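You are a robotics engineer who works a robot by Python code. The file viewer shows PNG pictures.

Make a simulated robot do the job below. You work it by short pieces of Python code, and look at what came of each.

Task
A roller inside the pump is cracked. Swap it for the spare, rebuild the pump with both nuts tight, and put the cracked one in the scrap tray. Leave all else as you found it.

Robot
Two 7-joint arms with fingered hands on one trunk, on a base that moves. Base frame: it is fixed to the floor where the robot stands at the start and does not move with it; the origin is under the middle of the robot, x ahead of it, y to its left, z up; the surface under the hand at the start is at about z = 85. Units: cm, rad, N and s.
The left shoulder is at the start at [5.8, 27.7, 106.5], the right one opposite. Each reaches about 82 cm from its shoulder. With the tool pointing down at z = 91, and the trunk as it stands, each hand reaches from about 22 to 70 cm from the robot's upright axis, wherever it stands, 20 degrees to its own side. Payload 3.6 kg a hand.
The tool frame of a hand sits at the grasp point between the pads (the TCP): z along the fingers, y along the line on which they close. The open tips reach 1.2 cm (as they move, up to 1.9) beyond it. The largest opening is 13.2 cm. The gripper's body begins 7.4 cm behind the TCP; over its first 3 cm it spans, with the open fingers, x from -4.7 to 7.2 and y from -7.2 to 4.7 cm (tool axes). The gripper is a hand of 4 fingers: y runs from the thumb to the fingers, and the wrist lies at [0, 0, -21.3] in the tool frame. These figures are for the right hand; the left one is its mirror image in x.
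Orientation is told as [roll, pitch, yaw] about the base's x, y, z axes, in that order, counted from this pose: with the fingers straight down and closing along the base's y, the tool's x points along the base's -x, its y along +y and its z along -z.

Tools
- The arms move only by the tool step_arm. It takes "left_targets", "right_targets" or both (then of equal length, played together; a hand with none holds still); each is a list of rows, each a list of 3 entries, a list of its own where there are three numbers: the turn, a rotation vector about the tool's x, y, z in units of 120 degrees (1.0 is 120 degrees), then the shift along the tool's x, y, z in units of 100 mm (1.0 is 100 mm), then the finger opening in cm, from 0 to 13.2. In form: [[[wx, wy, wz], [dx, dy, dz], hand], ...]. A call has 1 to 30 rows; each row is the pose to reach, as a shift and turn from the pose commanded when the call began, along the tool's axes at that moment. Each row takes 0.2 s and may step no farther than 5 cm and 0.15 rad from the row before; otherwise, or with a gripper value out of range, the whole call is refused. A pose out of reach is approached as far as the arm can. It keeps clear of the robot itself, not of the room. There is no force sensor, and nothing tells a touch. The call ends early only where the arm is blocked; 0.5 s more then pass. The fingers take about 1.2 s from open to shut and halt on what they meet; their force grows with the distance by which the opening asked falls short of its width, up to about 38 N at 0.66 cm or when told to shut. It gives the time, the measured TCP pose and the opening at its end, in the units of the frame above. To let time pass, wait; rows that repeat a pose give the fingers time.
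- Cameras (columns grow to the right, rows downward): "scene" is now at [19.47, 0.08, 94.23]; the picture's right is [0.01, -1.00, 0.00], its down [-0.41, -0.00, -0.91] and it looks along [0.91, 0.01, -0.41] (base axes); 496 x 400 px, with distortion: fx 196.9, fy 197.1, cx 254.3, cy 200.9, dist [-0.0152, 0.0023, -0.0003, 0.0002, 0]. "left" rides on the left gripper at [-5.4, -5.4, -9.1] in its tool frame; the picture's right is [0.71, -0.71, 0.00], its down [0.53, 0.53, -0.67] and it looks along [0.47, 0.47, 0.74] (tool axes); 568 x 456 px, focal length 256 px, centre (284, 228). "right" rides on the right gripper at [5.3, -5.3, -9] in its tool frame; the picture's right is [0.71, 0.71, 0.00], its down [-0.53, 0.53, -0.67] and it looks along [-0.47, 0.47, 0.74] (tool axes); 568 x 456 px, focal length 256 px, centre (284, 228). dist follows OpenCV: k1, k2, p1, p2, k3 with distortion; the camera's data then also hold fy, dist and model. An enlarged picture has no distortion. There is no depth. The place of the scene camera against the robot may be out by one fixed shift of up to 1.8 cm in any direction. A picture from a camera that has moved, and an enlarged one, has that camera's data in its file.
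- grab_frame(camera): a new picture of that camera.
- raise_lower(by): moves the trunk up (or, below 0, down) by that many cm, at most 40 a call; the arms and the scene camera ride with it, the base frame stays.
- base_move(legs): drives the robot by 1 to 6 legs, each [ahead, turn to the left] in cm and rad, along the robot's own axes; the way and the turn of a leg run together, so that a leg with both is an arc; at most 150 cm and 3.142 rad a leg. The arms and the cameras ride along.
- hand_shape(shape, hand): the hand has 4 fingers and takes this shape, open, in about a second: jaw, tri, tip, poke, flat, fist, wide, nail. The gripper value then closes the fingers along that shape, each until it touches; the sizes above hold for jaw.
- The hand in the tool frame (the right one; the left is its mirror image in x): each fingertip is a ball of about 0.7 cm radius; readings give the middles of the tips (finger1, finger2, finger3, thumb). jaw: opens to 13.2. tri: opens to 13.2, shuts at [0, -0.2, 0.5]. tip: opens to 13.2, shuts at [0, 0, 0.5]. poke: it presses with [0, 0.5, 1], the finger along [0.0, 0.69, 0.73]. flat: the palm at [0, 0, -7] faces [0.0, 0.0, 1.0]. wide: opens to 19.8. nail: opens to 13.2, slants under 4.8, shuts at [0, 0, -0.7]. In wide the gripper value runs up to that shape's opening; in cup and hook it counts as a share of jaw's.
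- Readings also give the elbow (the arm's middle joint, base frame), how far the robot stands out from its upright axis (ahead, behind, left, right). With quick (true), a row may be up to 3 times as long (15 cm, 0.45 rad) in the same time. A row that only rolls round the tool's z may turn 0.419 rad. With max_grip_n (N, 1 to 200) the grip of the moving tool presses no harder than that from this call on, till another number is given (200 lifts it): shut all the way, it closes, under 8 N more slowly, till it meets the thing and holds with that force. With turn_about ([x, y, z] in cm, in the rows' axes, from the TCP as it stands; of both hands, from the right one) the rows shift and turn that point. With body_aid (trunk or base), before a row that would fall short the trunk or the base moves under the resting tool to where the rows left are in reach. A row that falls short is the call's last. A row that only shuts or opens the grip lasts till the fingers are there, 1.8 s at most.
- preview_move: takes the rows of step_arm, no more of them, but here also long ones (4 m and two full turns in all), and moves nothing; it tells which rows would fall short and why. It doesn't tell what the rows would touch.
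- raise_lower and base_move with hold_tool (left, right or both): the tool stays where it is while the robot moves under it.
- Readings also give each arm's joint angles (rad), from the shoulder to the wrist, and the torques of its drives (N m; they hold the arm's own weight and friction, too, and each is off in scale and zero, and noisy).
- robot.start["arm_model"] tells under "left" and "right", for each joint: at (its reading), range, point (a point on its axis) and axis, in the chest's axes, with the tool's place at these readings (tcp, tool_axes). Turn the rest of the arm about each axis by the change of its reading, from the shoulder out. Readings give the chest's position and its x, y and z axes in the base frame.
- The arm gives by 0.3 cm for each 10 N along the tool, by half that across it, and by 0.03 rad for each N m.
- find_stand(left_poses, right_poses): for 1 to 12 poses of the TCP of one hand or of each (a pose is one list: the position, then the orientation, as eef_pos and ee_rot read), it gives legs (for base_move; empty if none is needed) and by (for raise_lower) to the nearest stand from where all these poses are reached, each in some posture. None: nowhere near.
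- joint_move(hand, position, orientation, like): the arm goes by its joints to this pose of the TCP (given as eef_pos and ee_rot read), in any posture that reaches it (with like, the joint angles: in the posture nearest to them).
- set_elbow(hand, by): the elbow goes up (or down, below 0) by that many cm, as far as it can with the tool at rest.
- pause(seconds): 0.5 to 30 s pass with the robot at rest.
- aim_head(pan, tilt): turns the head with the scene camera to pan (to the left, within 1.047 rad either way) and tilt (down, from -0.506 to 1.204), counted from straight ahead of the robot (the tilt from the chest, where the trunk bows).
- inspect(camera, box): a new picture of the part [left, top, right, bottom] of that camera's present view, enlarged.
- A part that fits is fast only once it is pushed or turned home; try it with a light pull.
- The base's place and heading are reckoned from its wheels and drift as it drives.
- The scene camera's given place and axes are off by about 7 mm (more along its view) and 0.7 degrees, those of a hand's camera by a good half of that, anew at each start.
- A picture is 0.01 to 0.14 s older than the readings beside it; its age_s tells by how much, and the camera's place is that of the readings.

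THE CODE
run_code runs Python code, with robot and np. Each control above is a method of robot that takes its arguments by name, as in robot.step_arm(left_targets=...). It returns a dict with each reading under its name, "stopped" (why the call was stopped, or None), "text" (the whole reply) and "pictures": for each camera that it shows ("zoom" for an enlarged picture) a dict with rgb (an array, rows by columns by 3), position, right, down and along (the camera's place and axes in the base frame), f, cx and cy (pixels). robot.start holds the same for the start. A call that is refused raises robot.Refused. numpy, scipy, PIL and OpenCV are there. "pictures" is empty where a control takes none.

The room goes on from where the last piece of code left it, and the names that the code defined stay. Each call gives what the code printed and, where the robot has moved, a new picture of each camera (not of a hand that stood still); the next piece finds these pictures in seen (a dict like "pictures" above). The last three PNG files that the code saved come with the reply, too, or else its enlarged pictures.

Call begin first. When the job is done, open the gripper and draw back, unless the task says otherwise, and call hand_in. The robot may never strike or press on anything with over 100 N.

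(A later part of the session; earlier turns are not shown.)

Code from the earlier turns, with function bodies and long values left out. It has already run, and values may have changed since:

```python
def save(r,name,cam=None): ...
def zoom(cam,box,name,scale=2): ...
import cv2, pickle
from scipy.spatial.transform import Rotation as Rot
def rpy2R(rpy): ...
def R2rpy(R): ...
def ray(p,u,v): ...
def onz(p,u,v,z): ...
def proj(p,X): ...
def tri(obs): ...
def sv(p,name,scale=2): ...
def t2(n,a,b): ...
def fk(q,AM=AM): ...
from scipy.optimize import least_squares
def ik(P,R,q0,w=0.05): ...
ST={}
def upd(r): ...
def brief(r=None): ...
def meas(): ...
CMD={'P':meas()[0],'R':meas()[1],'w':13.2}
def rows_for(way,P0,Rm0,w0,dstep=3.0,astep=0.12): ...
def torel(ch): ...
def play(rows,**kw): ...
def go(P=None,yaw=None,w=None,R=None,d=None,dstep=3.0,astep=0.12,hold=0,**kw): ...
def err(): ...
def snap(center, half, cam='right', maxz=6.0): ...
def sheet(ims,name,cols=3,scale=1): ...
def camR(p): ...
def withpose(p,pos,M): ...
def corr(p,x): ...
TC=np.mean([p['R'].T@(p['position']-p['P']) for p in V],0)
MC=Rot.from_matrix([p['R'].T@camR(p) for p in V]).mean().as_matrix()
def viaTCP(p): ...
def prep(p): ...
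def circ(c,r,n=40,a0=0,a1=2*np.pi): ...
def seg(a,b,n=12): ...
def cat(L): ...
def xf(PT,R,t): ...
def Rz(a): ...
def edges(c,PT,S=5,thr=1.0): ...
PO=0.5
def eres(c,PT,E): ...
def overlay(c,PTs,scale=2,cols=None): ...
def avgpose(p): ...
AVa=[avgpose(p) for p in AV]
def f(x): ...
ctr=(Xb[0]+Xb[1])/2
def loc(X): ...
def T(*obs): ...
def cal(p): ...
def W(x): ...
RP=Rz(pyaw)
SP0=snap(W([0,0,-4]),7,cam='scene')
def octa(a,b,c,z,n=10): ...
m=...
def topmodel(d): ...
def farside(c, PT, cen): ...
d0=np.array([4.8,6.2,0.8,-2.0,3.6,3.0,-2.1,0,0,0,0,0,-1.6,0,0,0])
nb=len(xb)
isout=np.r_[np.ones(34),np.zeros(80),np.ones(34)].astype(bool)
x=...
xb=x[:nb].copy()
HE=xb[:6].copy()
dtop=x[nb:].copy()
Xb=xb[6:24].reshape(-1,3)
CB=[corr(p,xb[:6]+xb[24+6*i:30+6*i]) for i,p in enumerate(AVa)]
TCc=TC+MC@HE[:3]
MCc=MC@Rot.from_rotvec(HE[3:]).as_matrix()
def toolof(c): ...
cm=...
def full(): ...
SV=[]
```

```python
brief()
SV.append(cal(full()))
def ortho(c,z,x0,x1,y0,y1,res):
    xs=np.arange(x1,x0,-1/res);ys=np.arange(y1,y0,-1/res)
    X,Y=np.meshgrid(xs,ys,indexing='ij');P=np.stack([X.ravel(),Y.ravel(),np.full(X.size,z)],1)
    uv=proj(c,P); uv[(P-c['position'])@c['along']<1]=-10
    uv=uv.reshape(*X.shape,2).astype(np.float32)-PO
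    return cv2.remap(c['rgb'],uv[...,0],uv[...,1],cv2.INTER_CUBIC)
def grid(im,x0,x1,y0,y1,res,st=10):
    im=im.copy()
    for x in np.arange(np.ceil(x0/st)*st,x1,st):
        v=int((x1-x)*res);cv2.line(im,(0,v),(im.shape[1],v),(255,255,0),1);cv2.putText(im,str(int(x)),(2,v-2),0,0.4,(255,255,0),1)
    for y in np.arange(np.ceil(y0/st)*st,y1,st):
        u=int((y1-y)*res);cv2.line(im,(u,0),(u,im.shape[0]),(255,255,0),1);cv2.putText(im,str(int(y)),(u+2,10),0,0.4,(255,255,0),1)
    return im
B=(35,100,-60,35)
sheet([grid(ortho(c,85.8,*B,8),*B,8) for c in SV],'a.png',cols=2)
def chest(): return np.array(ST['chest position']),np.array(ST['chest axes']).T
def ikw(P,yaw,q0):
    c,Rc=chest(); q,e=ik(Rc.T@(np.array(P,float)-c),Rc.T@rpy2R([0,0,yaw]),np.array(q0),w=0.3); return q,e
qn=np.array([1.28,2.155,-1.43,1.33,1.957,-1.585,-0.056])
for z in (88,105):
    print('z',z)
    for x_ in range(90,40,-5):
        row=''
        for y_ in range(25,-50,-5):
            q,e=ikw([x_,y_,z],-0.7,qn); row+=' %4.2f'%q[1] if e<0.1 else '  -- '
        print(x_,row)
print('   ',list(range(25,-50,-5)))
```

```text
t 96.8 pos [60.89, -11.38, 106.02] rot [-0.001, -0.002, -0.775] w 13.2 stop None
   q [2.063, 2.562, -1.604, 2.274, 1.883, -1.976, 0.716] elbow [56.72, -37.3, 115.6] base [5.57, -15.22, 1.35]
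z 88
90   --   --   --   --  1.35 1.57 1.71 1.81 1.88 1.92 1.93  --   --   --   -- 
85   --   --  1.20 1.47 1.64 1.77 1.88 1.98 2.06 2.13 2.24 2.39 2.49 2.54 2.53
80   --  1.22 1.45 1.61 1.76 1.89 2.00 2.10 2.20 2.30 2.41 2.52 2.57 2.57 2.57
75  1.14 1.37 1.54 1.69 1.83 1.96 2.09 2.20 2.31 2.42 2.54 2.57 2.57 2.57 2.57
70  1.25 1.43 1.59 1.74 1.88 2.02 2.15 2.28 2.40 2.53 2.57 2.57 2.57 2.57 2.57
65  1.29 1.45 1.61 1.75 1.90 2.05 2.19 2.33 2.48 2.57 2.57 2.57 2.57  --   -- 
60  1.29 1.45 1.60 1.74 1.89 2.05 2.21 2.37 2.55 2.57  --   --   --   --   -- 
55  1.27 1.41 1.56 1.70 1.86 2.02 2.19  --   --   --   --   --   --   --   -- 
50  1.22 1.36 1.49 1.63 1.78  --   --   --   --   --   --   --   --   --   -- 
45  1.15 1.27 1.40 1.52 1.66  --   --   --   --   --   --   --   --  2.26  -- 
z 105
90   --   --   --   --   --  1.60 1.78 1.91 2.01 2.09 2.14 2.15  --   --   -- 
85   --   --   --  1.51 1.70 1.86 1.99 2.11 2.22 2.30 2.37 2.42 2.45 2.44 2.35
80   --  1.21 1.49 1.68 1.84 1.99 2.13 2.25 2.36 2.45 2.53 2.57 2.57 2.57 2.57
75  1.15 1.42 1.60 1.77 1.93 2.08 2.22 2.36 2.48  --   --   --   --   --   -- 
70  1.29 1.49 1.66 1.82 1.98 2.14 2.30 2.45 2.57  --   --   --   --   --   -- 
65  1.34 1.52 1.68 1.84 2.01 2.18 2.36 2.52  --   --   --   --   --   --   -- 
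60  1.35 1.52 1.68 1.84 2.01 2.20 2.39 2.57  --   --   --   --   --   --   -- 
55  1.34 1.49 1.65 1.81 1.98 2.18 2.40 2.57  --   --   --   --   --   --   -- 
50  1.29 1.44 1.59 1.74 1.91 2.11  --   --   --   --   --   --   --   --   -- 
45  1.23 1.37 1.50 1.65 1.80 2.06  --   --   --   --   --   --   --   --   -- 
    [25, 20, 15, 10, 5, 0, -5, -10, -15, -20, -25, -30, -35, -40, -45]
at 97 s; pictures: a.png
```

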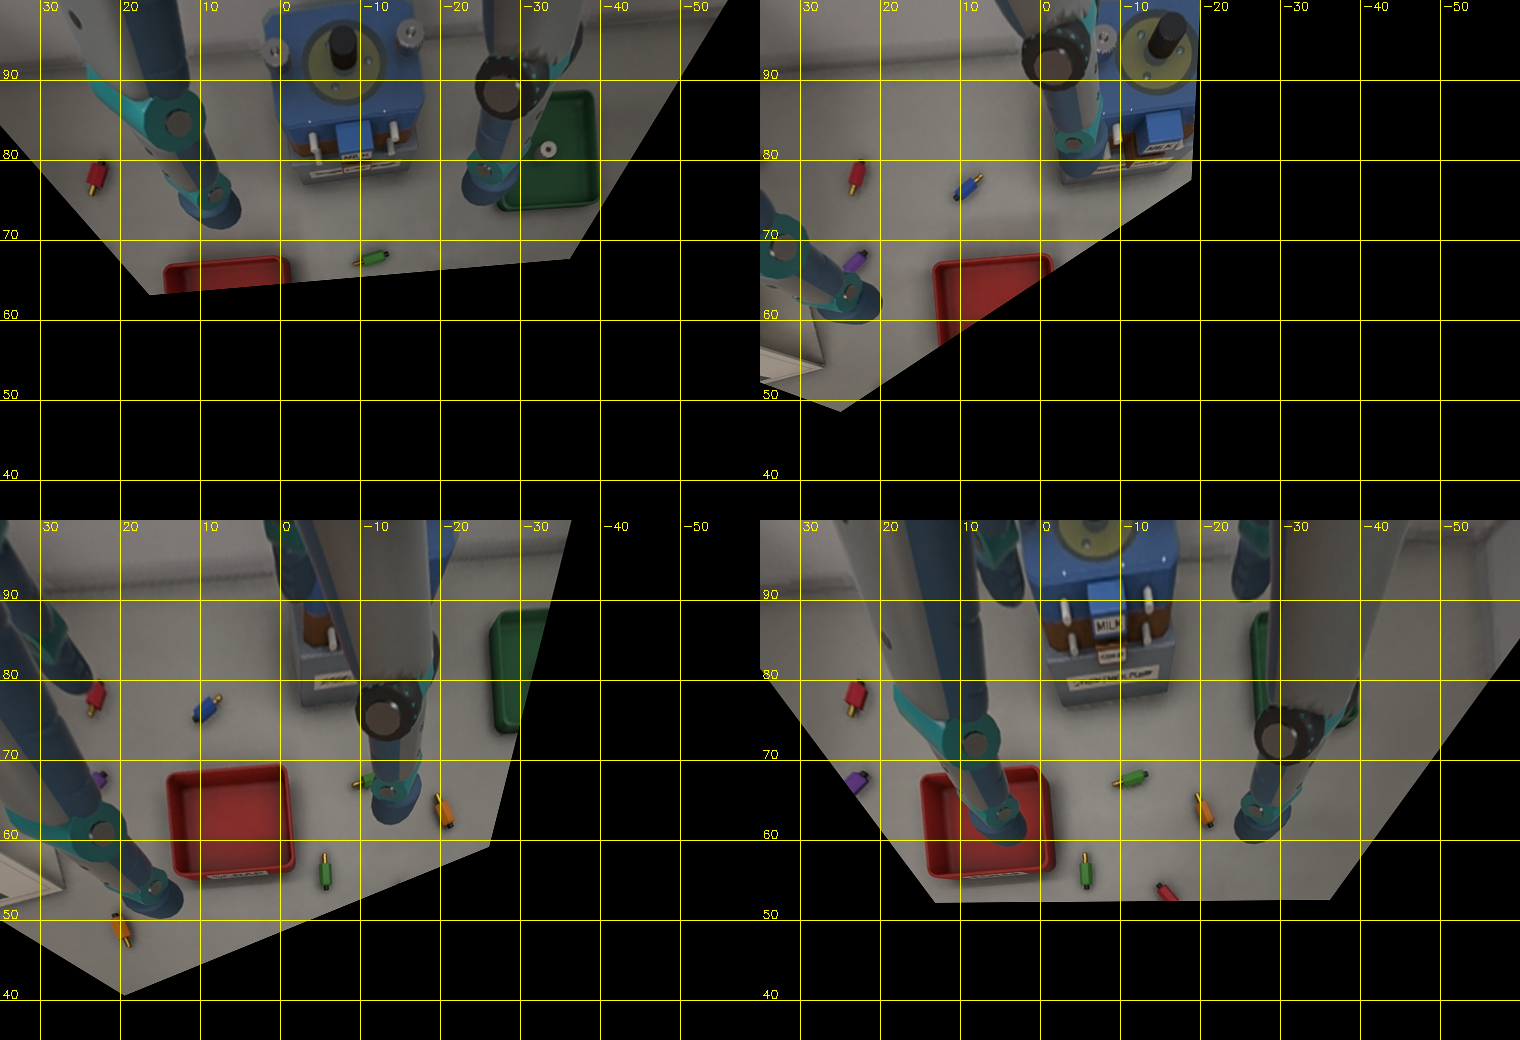

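```python
def rob(e): return np.sign(e)*np.sqrt(np.log1p(e*e))
def locate(p,modelf,Ss=(9,5,2.5),thr=1.5,sig=(0.1,0.003),verbose=True,c0=None):
    prep(p); c0=cal(p) if c0 is None else c0; x=np.zeros(6)
    for S_ in Ss:
        c=corr(c0,x); M=modelf(c); E=edges(c,M,S=S_,thr=thr)
        sg=max(0.35,S_/5)
        s=least_squares(lambda x:np.r_[rob(eres(corr(c0,x),M,E)/sg),x[:3]/sig[0],x[3:]/sig[1]],x,x_scale=[.1]*3+[.005]*3)
        x=s.x
    c=corr(c0,x); e=eres(c,M,E); c['nin']=int((np.abs(e)<0.6).sum()); c['M']=M
    c['TP'],c['TR']=toolof(c)
    if verbose: print('  locate: inl %d/%d med %.2f'%(c['nin'],len(M[0]),np.median(np.abs(e))),'tool',c['TP'],R2rpy(c['TR']),'d',c['TP']-CMD['P'],'corr',x[:3])
    return c
def sel(M,k): return M[0][k],M[1][k]
def m_top(c):
    M=xf(topmodel(dtop),RP,ctr); return sel(M,(~isout)|farside(c,M,ctr))
go([72,-6,107],yaw=-0.7); print(err())
go([81,-7,104],yaw=-0.7,hold=2); print(err(),ST['right_joint angles'],ST['right_elbow'])
c=locate(snap(W([0,0,-2]),8),m_top)
NL=W([0,5.227,-0.03]);NR=W([0,-5.227,-0.03]);print(NL,NR)
sv(overlay(c,c['M'],1.5),'a.png',1)
```

```text
(array([0.13, 0.06, 0.04]), array([-0.   , -0.005, -0.009]))
(array([ 0.  , -0.19,  0.09]), array([ 0.001, -0.006, -0.009])) [1.672, 2.162, -1.682, 1.415, 1.826, -1.642, 0.056] [61.23, -28.32, 122.57]
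  locate: inl 135/148 med 0.09 tool [ 80.974  -7.138 104.078] [ 0.003 -0.005 -0.709] d [-0.026 -0.138  0.078] corr [ 0.014  0.003 -0.009]
[82.598 -3.433 98.224] [ 84.051 -13.785  98.224]
at 99 s; pictures: scene, right, a.png
```

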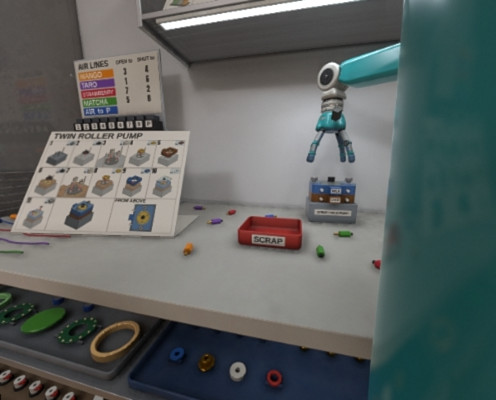

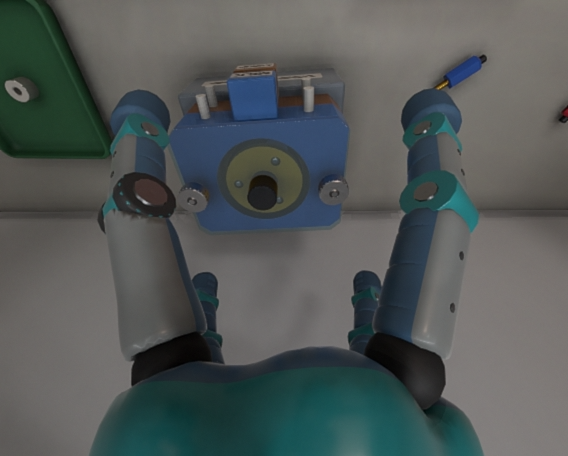

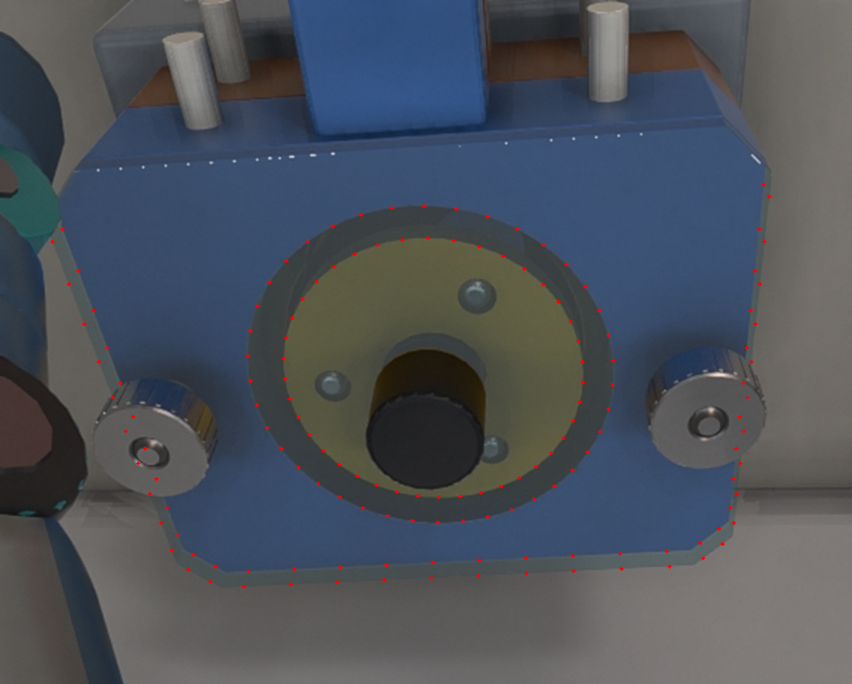

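```python
def sync(c,g=1.0):
    CMD['P']=CMD['P']+g*(c['TP']-CMD['P'])
    CMD['R']=Rot.from_rotvec(g*Rot.from_matrix(c['TR']@CMD['R'].T).as_rotvec()).as_matrix()@CMD['R']
sync(c)
go([*NL[:2],101.5],yaw=-0.7,hold=2); print(err())
c=locate(snap(W([0,1,-2]),9),m_top); sync(c,0.7)
go([*NL[:2],101.5],yaw=-0.7,w=3.4,hold=3)
go(yaw=-2.3,astep=0.3)
go([*NL[:2],98.2],dstep=1.0,hold=2); print(err(),ST['right_fingertips'])
a=snap(NL,5,cam='scene'); b=snap(NL,5)
sheet([a,b],'a.png',cols=2,scale=1.5)
```

```text
(array([ 0.262, -0.027,  0.07 ]), array([0.002, 0.004, 0.   ]))
  locate: inl 88/128 med 0.08 tool [ 82.716  -3.383 101.564] [-0.002  0.006 -0.701] d [0.117 0.05  0.064] corr [ 0.004 -0.033 -0.112]
(array([-0.178,  0.033, -0.01 ]), array([-0.007, -0.   ,  0.01 ])) [[2.31, -0.03, 0.54], [0.03, 2.4, 0.48], [-2.46, -0.01, 0.49], [-0.03, -2.47, 0.51]]
at 105 s; pictures: scene, right, a.png
```

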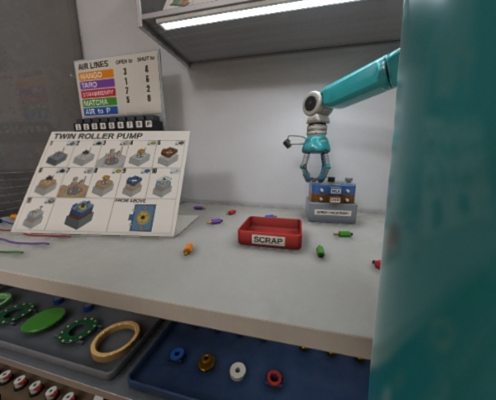

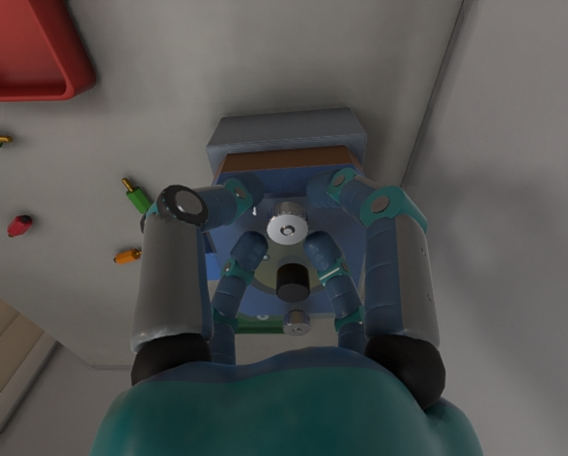

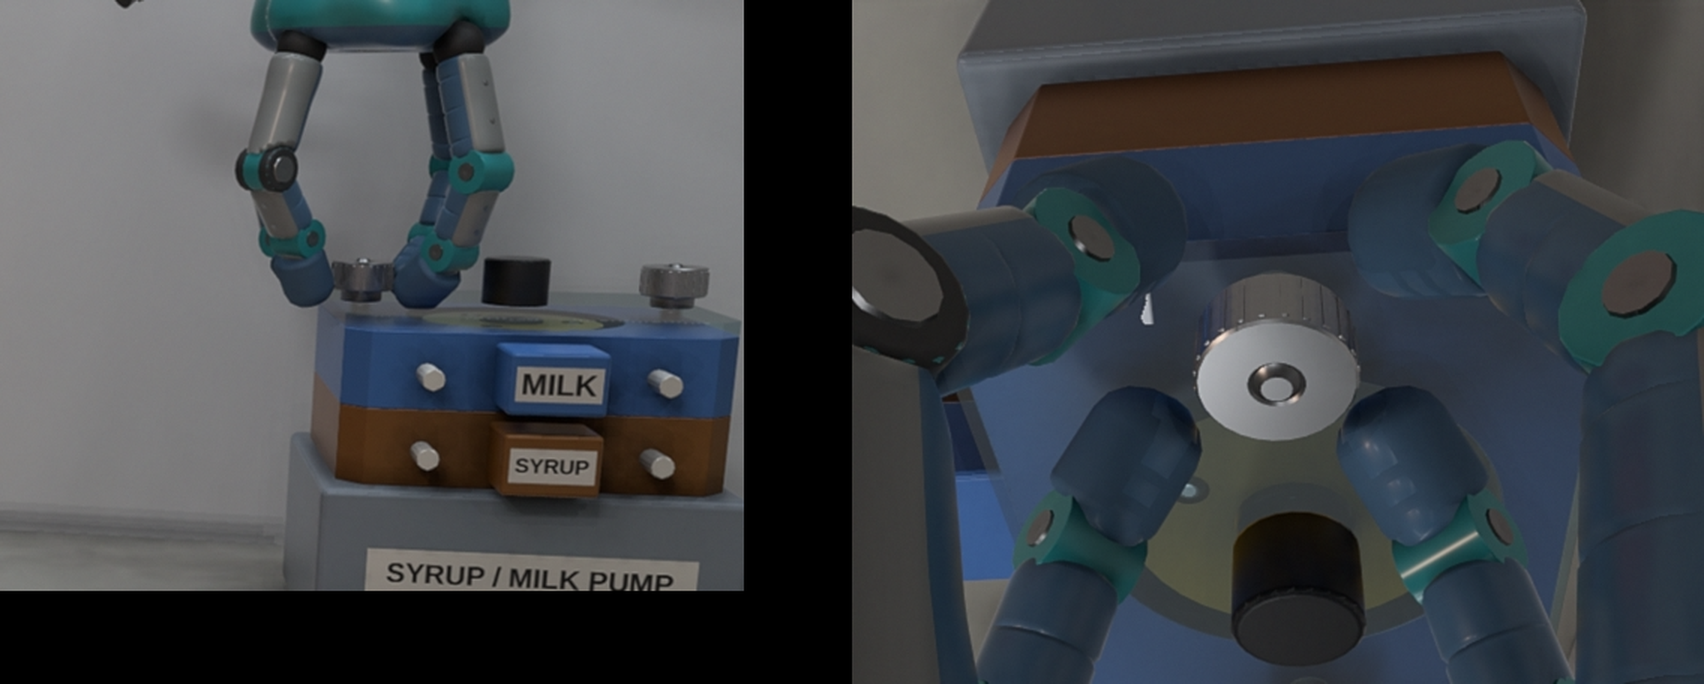

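```python
def intool(p,u,v,zt):
    # point on the ray whose tool-z is zt, in the tool frame
    x=(u-p['cx'])/p['f'];y=(v-p['cy'])/p['f'];d=MCc@np.array([x,y,1.]);return TCc+d*(zt-TCc[2])/d[2]
q=intool(b,(1276-852)/1.5,389/1.5,-0.03);print(q, CMD['R']@q)
go(d=[0.05,0,0.12],hold=1)
go(w=0.0,max_grip_n=20); print(ST['right_width'],ST['right_fingertips'],err())
a0=snap(NL,5,cam='scene'); b0=snap(NL,3)
go(yaw=-1.7,astep=0.1,hold=1); print(ST['right_width'],ST['right_fingertips'],err(),ST['right_joint torques'])
a=snap(NL,5,cam='scene'); b=snap(NL,3)
sheet([a0,b0,a,b],'a.png',cols=2,scale=1.4)
```

```text
[-0.039  0.2   -0.03 ] [ 0.123 -0.163  0.03 ]
1.25 [[0.98, 0.05, 0.39], [0.06, 1.22, 0.42], [-1.2, 0.02, 0.41], [-0.06, -1.18, 0.49]] (array([ 0.022, -0.007, -0.2  ]), array([-0.007, -0.   ,  0.01 ]))
1.13 [[0.98, 0.05, 0.39], [-0.04, 1.04, 0.39], [-1.08, 0.04, 0.4], [0.03, -1.02, 0.53]] (array([-0.018, -0.017, -0.19 ]), array([-0.002, -0.002,  0.001])) [5.6, 3.46, 5.06, -3.51, -0.39, 0.22, -0.33]
at 108 s; pictures: scene, right, a.png
```

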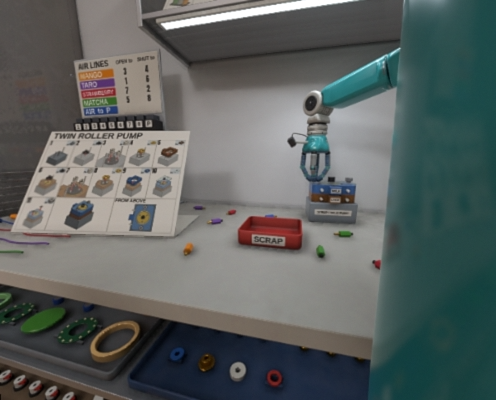

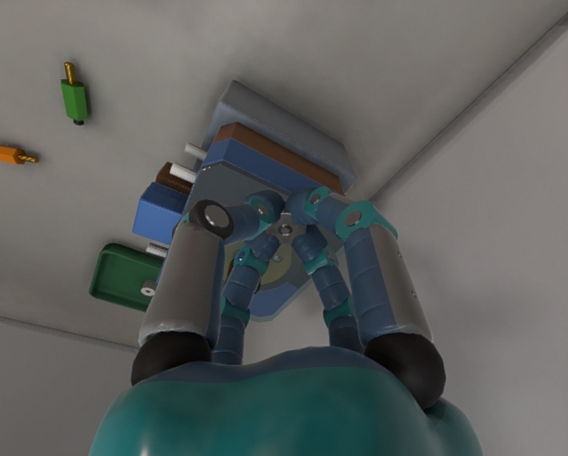

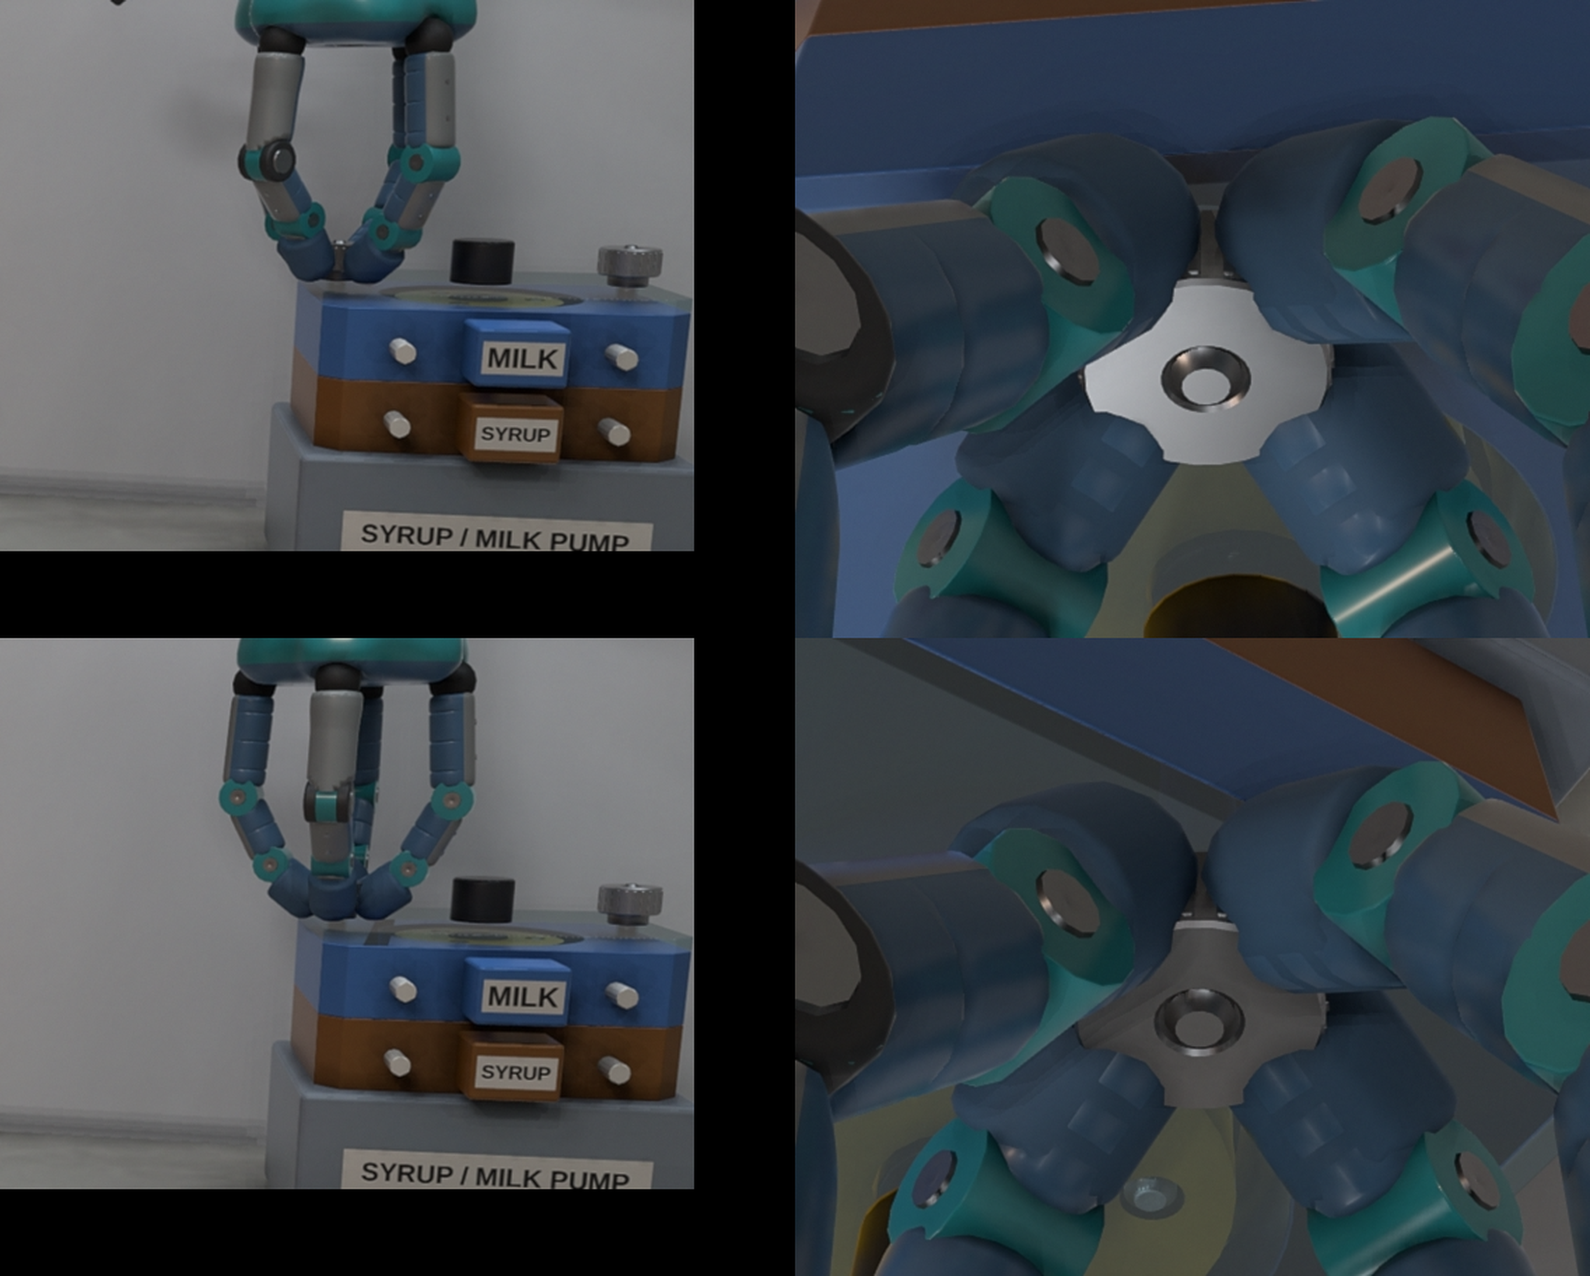

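```python
go(w=0.0,max_grip_n=8,hold=3); print(ST['right_width'],ST['right_fingertips'],err())
b0=snap(NL,2)
go(yaw=-0.7,astep=0.2,hold=1); print(ST['right_width'],ST['right_fingertips'],err(),ST['right_joint torques'])
b1=snap(NL,2)
go(yaw=0.84,astep=0.2,hold=1); print(ST['right_width'],ST['right_fingertips'],err(),ST['right_joint torques'])
b2=snap(NL,2)
go(w=3.4,hold=2); print(ST['right_width'],ST['right_fingertips'],err())
b3=snap(NL,2); a=snap(NL,5,cam='scene')
sheet([b0,b1,b2,b3,a],'a.png',cols=3)
```

```text
1.05 [[1.13, 0.03, 0.6], [-0.04, 1.14, 0.55], [-1.12, -0.02, 0.5], [0.02, -1.05, 0.56]] (array([-0.168, -0.067, -0.07 ]), array([-0.002, -0.004,  0.001]))
1.07 [[1.13, 0.03, 0.6], [-0.07, 1.18, 0.43], [-1.12, -0.02, 0.5], [0.02, -1.05, 0.56]] (array([-0.198, -0.087, -0.06 ]), array([0.002, 0.004, 0.009])) [5.95, 2.95, 5.72, -2.75, 0.15, 0.46, -0.26]
1.06 [[1.13, 0.03, 0.6], [-0.07, 1.18, 0.43], [-1.12, -0.02, 0.5], [0.02, -1.05, 0.56]] (array([-0.168, -0.117, -0.04 ]), array([-0.004, -0.002,  0.002])) [5.93, 0.46, 6.17, -2.36, 0.56, 0.48, -0.29]
3.5 [[2.47, 0.02, 0.53], [0.09, 2.29, 0.53], [-2.31, 0.03, 0.47], [0.04, -2.38, 0.51]] (array([-0.198,  0.023, -0.07 ]), array([-0.003, -0.001,  0.005]))
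at 115 s; pictures: scene, right, a.png
```

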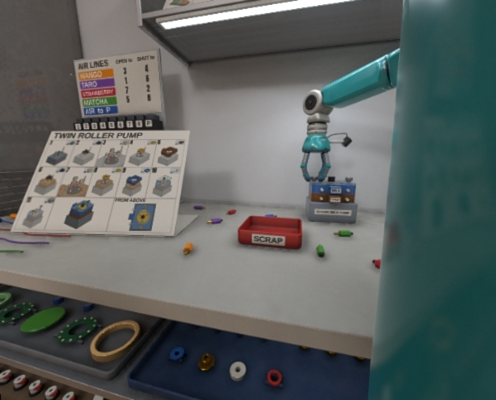

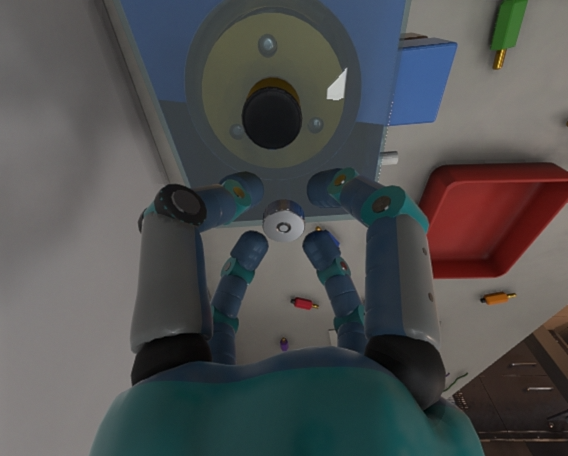

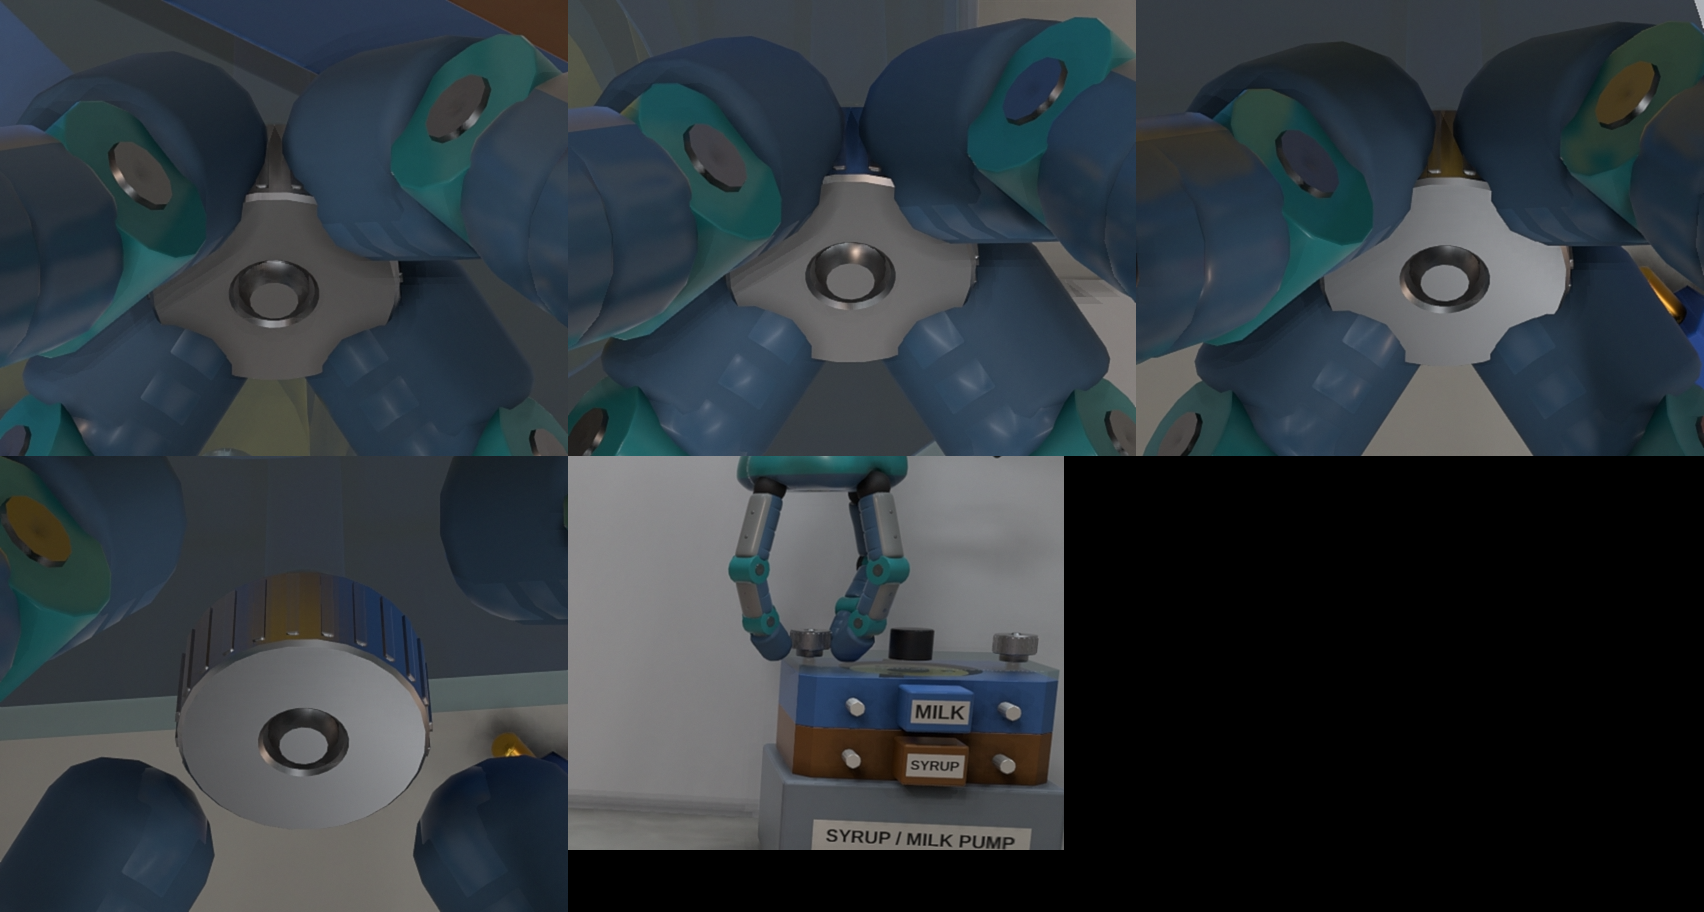

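```python
def spin(yaw,step=0.4,dz=0.0,hold=1,**kw):
    # roll about the vertical through the TCP, any angle
    y0=R2rpy(CMD['R'])[2]; n=max(1,int(np.ceil(abs(yaw-y0)/(step if dz==0 else min(step,0.14)))))
    rows=[(CMD['P']+np.array([0,0,dz*i/n]),CMD['R']@Rz(-(yaw-y0)*i/n),CMD['w']) for i in range(1,n+1)]
    return play(rows+[rows[-1]]*hold,**kw)
go(d=[0.12,0.0,0.08],hold=1)
ims=[]
for k,F_ in enumerate([4,8]):
    spin(-2.3)
    go(w=0.0,max_grip_n=F_,hold=1); print(F_,ST['right_width'],ST['right_fingertips'],err())
    ims.append(snap(NL,2))
    spin(0.84,step=0.3); print(ST['right_width'],ST['right_fingertips'],err())
    ims.append(snap(NL,2))
    go(w=3.4,hold=1)
    ims.append(snap(NL,2))
sheet(ims,'a.png',cols=3)
```

```text
4 1.58 [[1.33, 0.0, 0.53], [-0.01, 1.49, 0.62], [-1.65, 0.04, 0.59], [0.02, -1.49, 0.51]] (array([-0.198,  0.003, -0.05 ]), array([-0.004, -0.   ,  0.006]))
1.6 [[1.39, 0.02, 0.49], [-0.03, 1.5, 0.51], [-1.48, 0.04, 0.51], [0.1, -1.38, 0.54]] (array([-0.168, -0.027,  0.   ]), array([-0.001,  0.003,  0.01 ]))
8 1.34 [[1.28, -0.02, 0.49], [-0.05, 1.43, 0.58], [-1.57, 0.06, 0.63], [0.02, -1.36, 0.66]] (array([-0.038, -0.027, -0.08 ]), array([-0.002, -0.001,  0.007]))
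1.36 [[1.41, 0.0, 0.58], [-0.05, 1.43, 0.58], [-1.39, -0.02, 0.46], [0.02, -1.4, 0.42]] (array([-0.128, -0.127, -0.11 ]), array([-0.006, -0.   ,  0.004]))
at 133 s; pictures: scene, a.png
```

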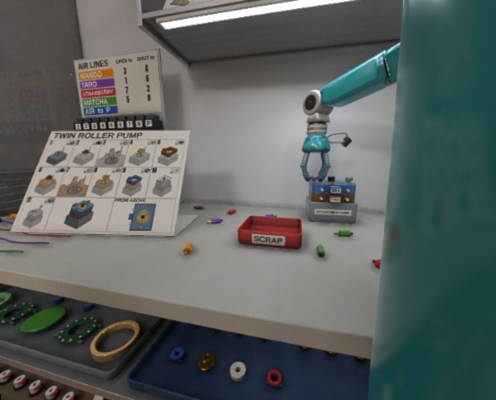

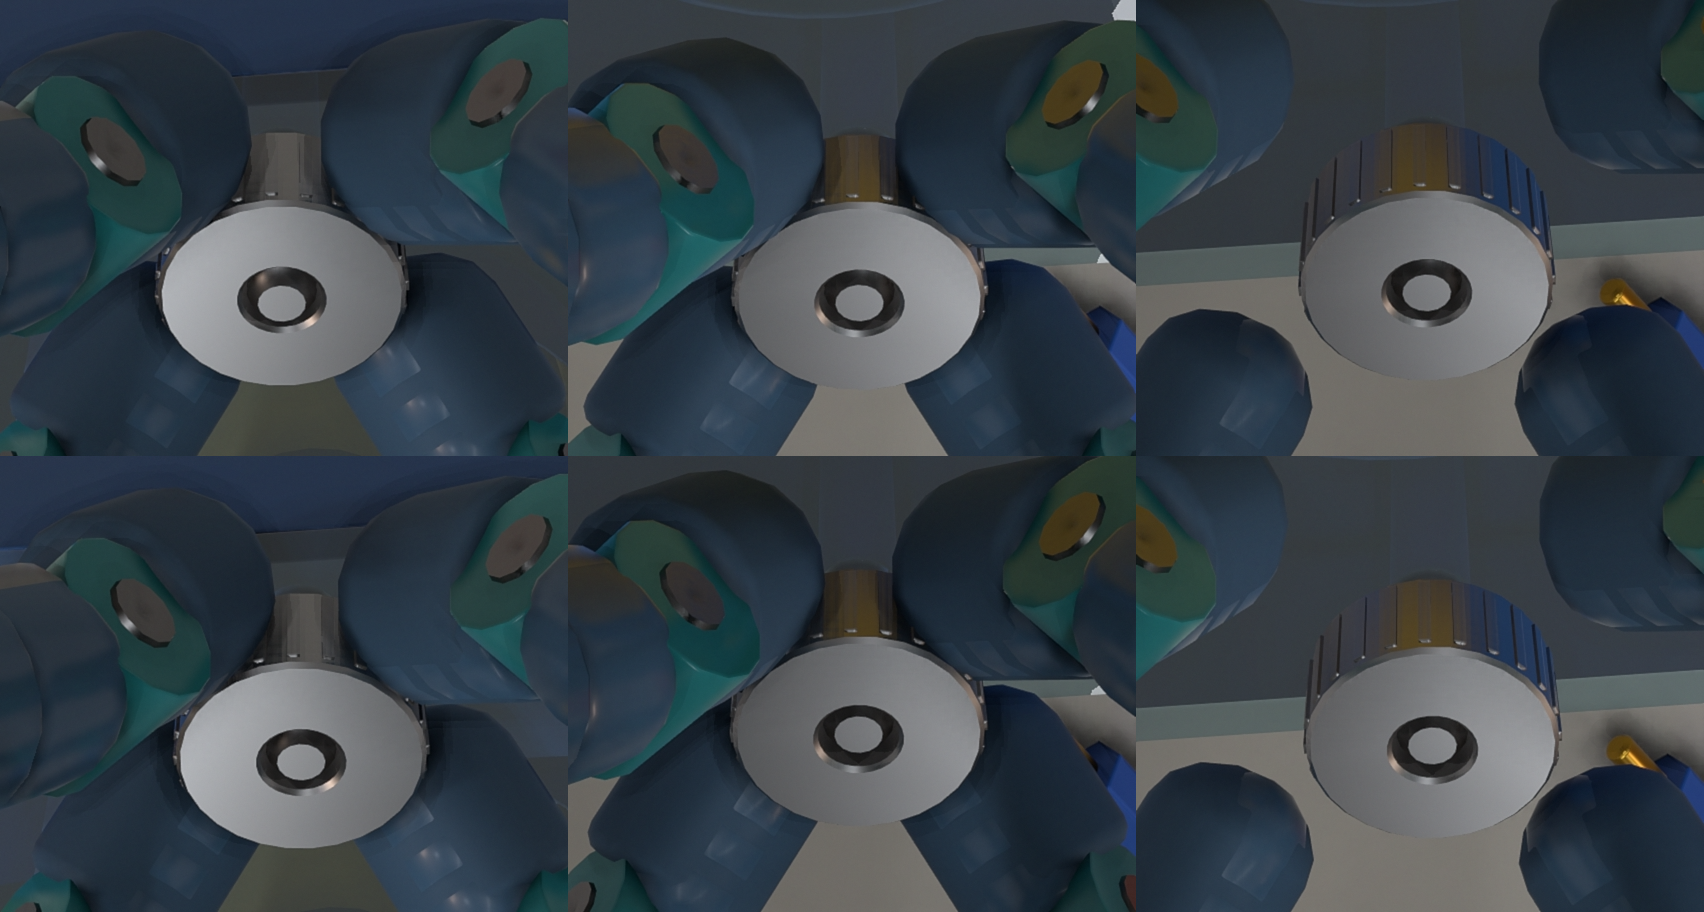

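```python
def fitcirc(c,cen,r,n=48,Ss=(12,6,3),free='z',a0=0,a1=2*np.pi,thr=1.5):
    x=np.array([*cen,r],float); idx=['xyzr'.index(k) for k in free]
    for S_ in Ss:
        E=edges(c,circ(x[:3],x[3],n,a0,a1),S=S_,thr=thr)
        def f_(y):
            xx=x.copy();xx[idx]=y; return rob(eres(c,circ(xx[:3],xx[3],n,a0,a1),E)/max(.4,S_/5))
        x[idx]=least_squares(f_,x[idx],x_scale=0.1).x
    e=eres(c,circ(x[:3],x[3],n,a0,a1),E)
    return x,int((np.abs(e)<0.7).sum())
def nutheight(N,zguess):
    p=snap(N+(ctr-N)*0.45+[0,0,-1],8)
    c=locate(p,m_top,verbose=False)
    a=np.arctan2(*(N-c['position'])[1::-1])
    x,n=fitcirc(c,[N[0],N[1],zguess],1.06,a0=a-0.9,a1=a+0.9,Ss=(6,3,2),n=24)
    return x[2],n,c
zN=98.3
z_,n_,c=nutheight(NL,zN); print(z_,n_,c['nin'],c['TP']-CMD['P'],c['TP']-NL)
ims=[snap(NL,2)]
for k in range(5):
    spin(-2.3,hold=0)
    go(w=0.0,max_grip_n=4); w_=ST['right_width']
    spin(0.84,step=0.35)
    go(w=3.4,d=[0,0,0.05],hold=3)
    z_,n_,c=nutheight(NL,z_+0.04); print(k,w_,'nut z',round(z_,3),n_,c['nin'],c['TP']-NL)
    ims.append(snap(NL,2))
sheet(ims,'a.png',cols=3)
```

```text
98.31651184129954 23 82 [-0.003  0.116 -0.113] [0.167 0.116 0.063]
0 1.26 nut z 98.372 23 79 [0.107 0.097 0.086]
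1 1.27 nut z 98.417 21 76 [0.097 0.095 0.263]
2 1.66 nut z 98.476 13 78 [0.153 0.091 0.169]
3 1.41 nut z 98.505 19 79 [0.079 0.116 0.275]
4 1.61 nut z 98.486 14 76 [0.062 0.017 0.323]
at 176 s; pictures: scene, a.png
```

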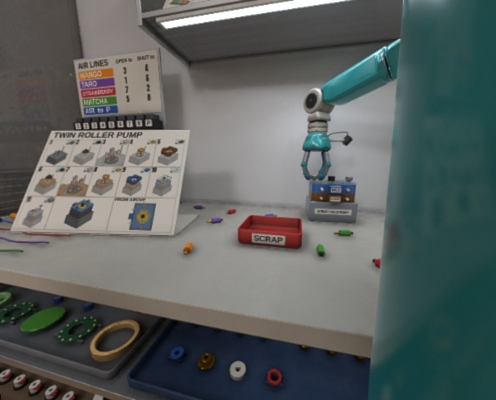

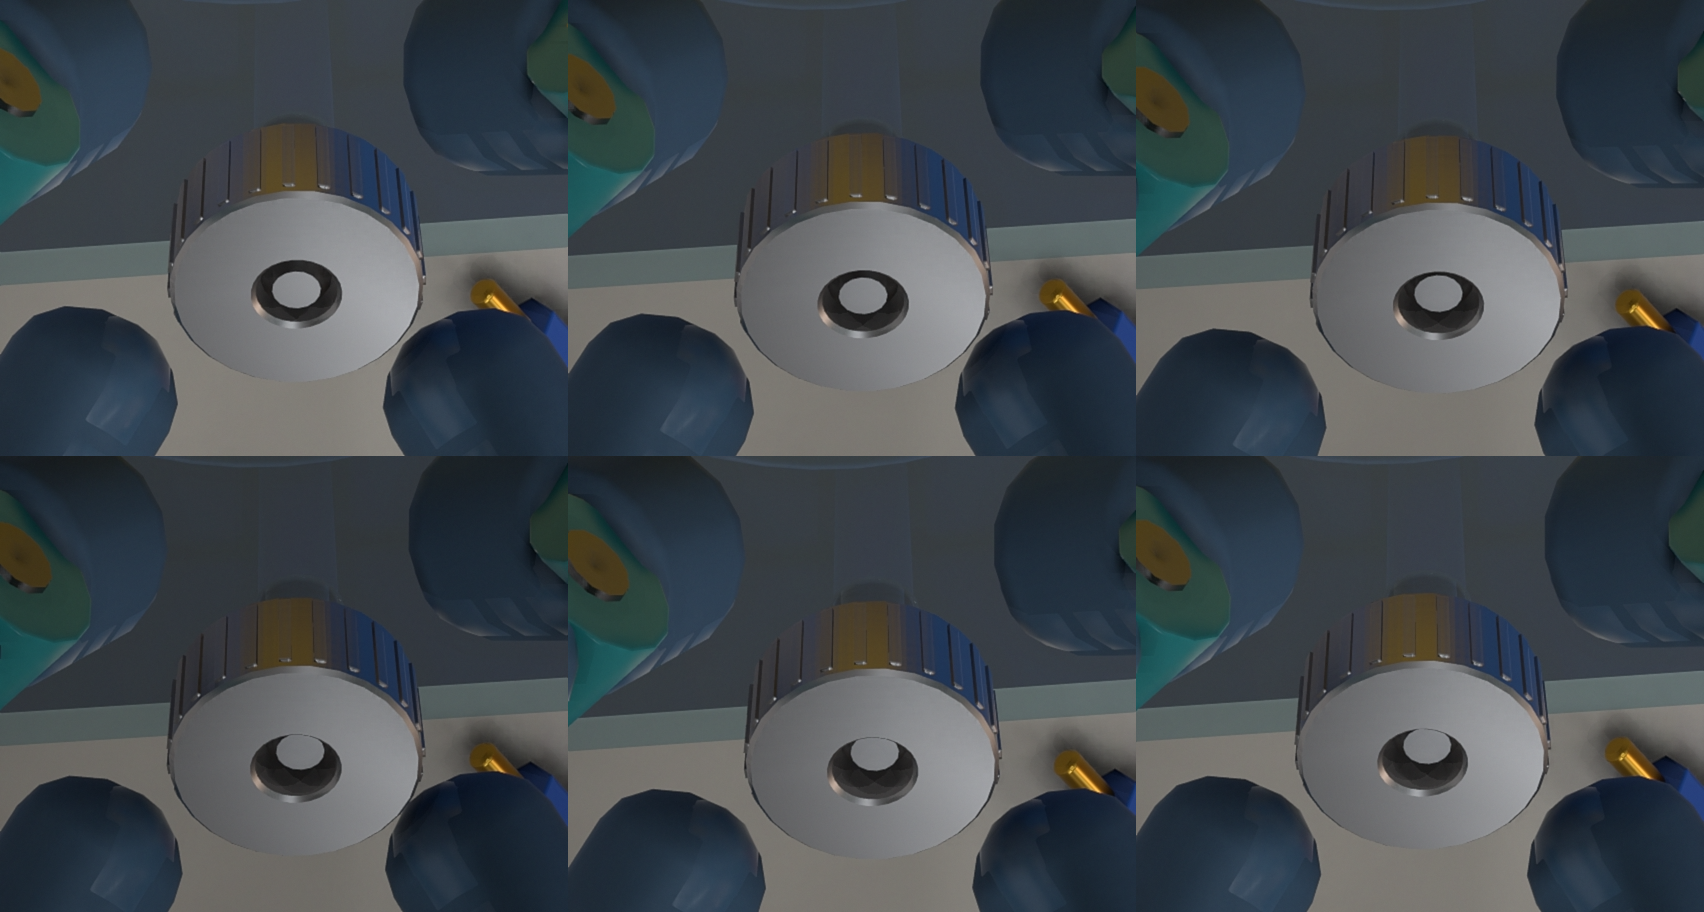

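```python
spin(-0.7,hold=0)
go([NL[0]+0.03,NL[1],98.55],hold=1)
go(w=0.0,max_grip_n=5); print(ST['right_width'],err())
go(d=[0,0,0.5],dstep=0.25,hold=1); a=snap(NL,5,cam='scene'); print(err())
go(d=[0,0,2.5],dstep=0.5,hold=1); b=snap(NL+[0,0,2],5); a2=snap(NL,5,cam='scene'); print(ST['right_width'],err())
sheet([a,a2,b],'a.png',cols=3)
pts=[((0,5.227,-.03),(359,237)),((0,-5.227,-.03),(877,245)),((4.0,6.209,-1.43),(286,287)),((-4.806,-5.41,-1.945),(951,371)),((-4.0,-6.209,-1.945),(983,365)),((-4.0,6.209,-1.945),(325,354)),((-7.15,1.42,-2.3),(601,395)),((-7.15,-1.42,-2.3),(770,399))]
def fs(x):
    c=corr(SP0,x); return np.r_[(proj(c,[W(p) for p,_ in pts])*2.5-np.array([u for _,u in pts])).ravel()/2.5,x[:3]/2,x[3:]/0.015]
s=least_squares(fs,np.zeros(6)); print(s.x,s.fun); SC=corr(SP0,s.x); SCX=s.x
def onplane(c,u,v,axis,val):
    o,d=ray(c,u,v); o=loc(o); d=d@RP; return o+d*(val-o[axis])/d[axis]
for nm,u,v,xx in [('blue/brown',375,484,-4.806),('blue/brown',937,502,-4.806),('brown/base',367,611,-4.806),('brown/base',925,631,-4.806),('base top L',291,625,-5.4),('base top R',1006,650,-5.4),('base bot L',274,895,-5.4),('base bot R',974,931,-5.4),('foot',330,907,-5.2),('foot',905,936,-5.2)]:
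    print(nm,onplane(SC,u/2.5,v/2.5,0,xx))
```

```text
1.44 (array([-0.018,  0.043, -0.07 ]), array([-0.003, -0.001,  0.006]))
(array([-0.148,  0.063, -0.01 ]), array([-0.003, -0.001,  0.006]))
1.38 (array([-0.078, -0.087,  0.05 ]), array([-0.003, -0.001,  0.006]))
[ 0.034  1.156 -1.149 -0.003 -0.001  0.001] [-0.991  1.133  0.32   0.724 -0.036 -0.706  0.753 -0.798  0.089 -0.221  0.265 -0.93   1.832  0.518 -2.268  0.283  0.017  0.578 -0.574 -0.184 -0.099  0.076]
blue/brown [-4.806  5.198 -4.492]
blue/brown [-4.806 -5.37  -4.554]
brown/base [-4.806  5.198 -7.101]
brown/base [-4.806 -5.394 -7.129]
base top L [-5.4    6.739 -7.316]
base top R [-5.4   -6.71  -7.327]
base bot L [ -5.4     6.767 -13.003]
base bot R [ -5.4    -6.684 -13.041]
foot [ -5.2     5.616 -13.265]
foot [ -5.2    -5.482 -13.278]
at 181 s; pictures: scene, right, a.png
```

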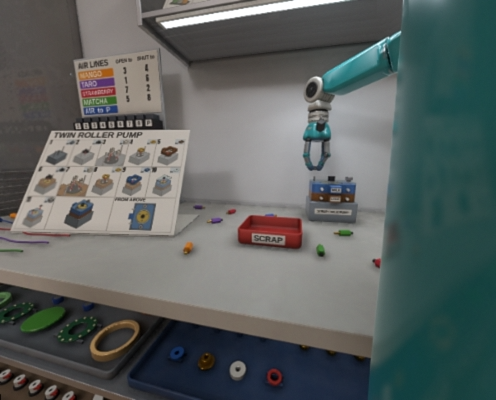

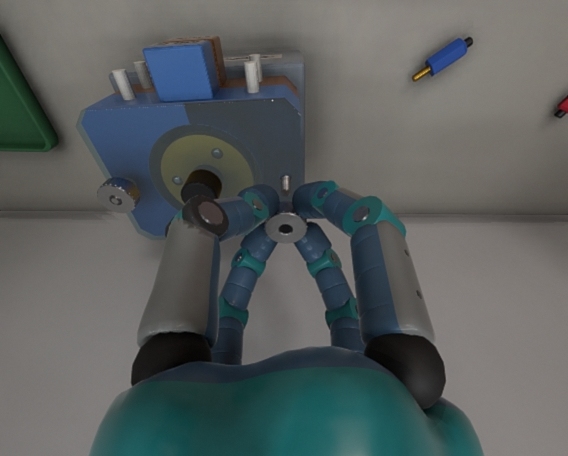

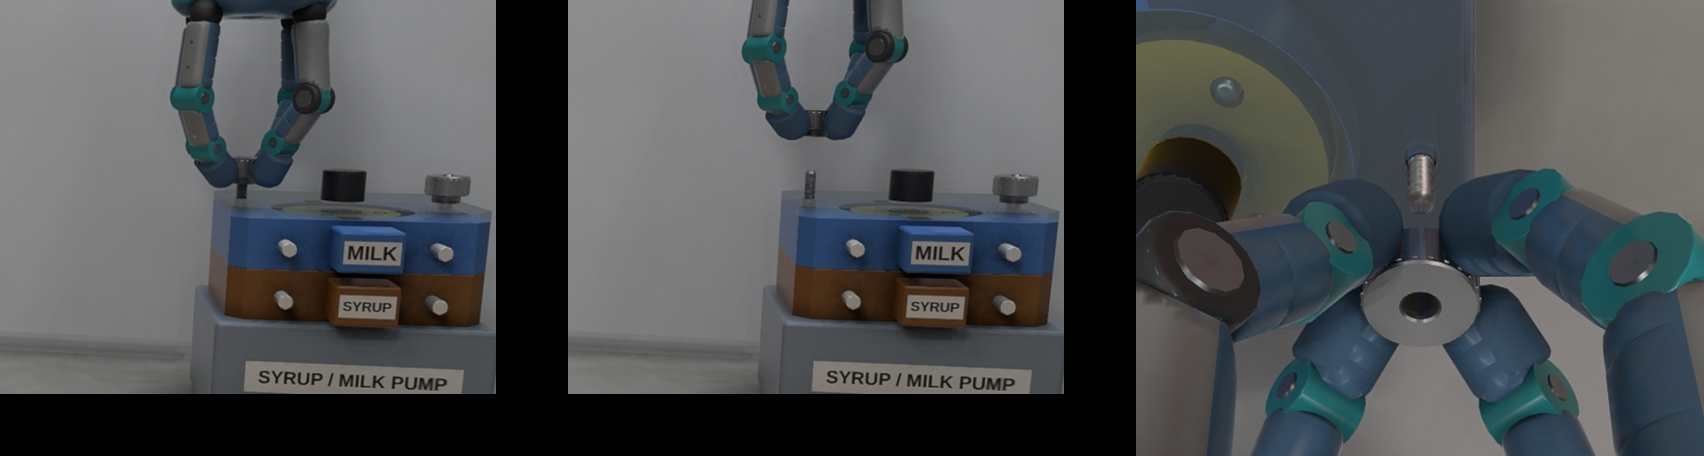

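```python
ZB=85.0
def handcam(p):
    # camera placed by the commanded pose: results relative to CMD are exact in the hand
    return withpose(p,CMD['P']+CMD['R']@TCc,CMD['R']@MCc)
def nutinhand():
    p=snap(CMD['P'],2); prep(p); c=handcam(p)
    a=np.arctan2(*(CMD['P']-c['position'])[1::-1])
    x,n=fitcirc(c,CMD['P']+[0,0,-0.05],1.06,free='xyz',Ss=(20,10,4,2),n=60)
    return x[:3]-CMD['P'],n,overlay(c,[circ(x[:3],1.06,60)],1)
o,n_,im=nutinhand(); print(o,n_)
go([73.5,2,101.5]); go([73.5,2,87.5],dstep=2.0,hold=1); print(err(),ST['right_joint angles'],ST['right_elbow'])
o,n_,im2=nutinhand(); print(o,n_)
a=snap([73.5,2,87],5,cam='scene')
sheet([im,im2,a],'a.png',cols=3)
```

```text
[ 0.298  0.068 -0.303] 36
(array([-0.1 , -0.16, -0.05]), array([-0.003, -0.   ,  0.005])) [0.663, 1.944, -1.124, 1.709, 1.904, -1.068, 0.403] [63.3, -21.67, 122.01]
[ 0.275  0.093 -0.279] 43
at 184 s; pictures: scene, right, a.png
```

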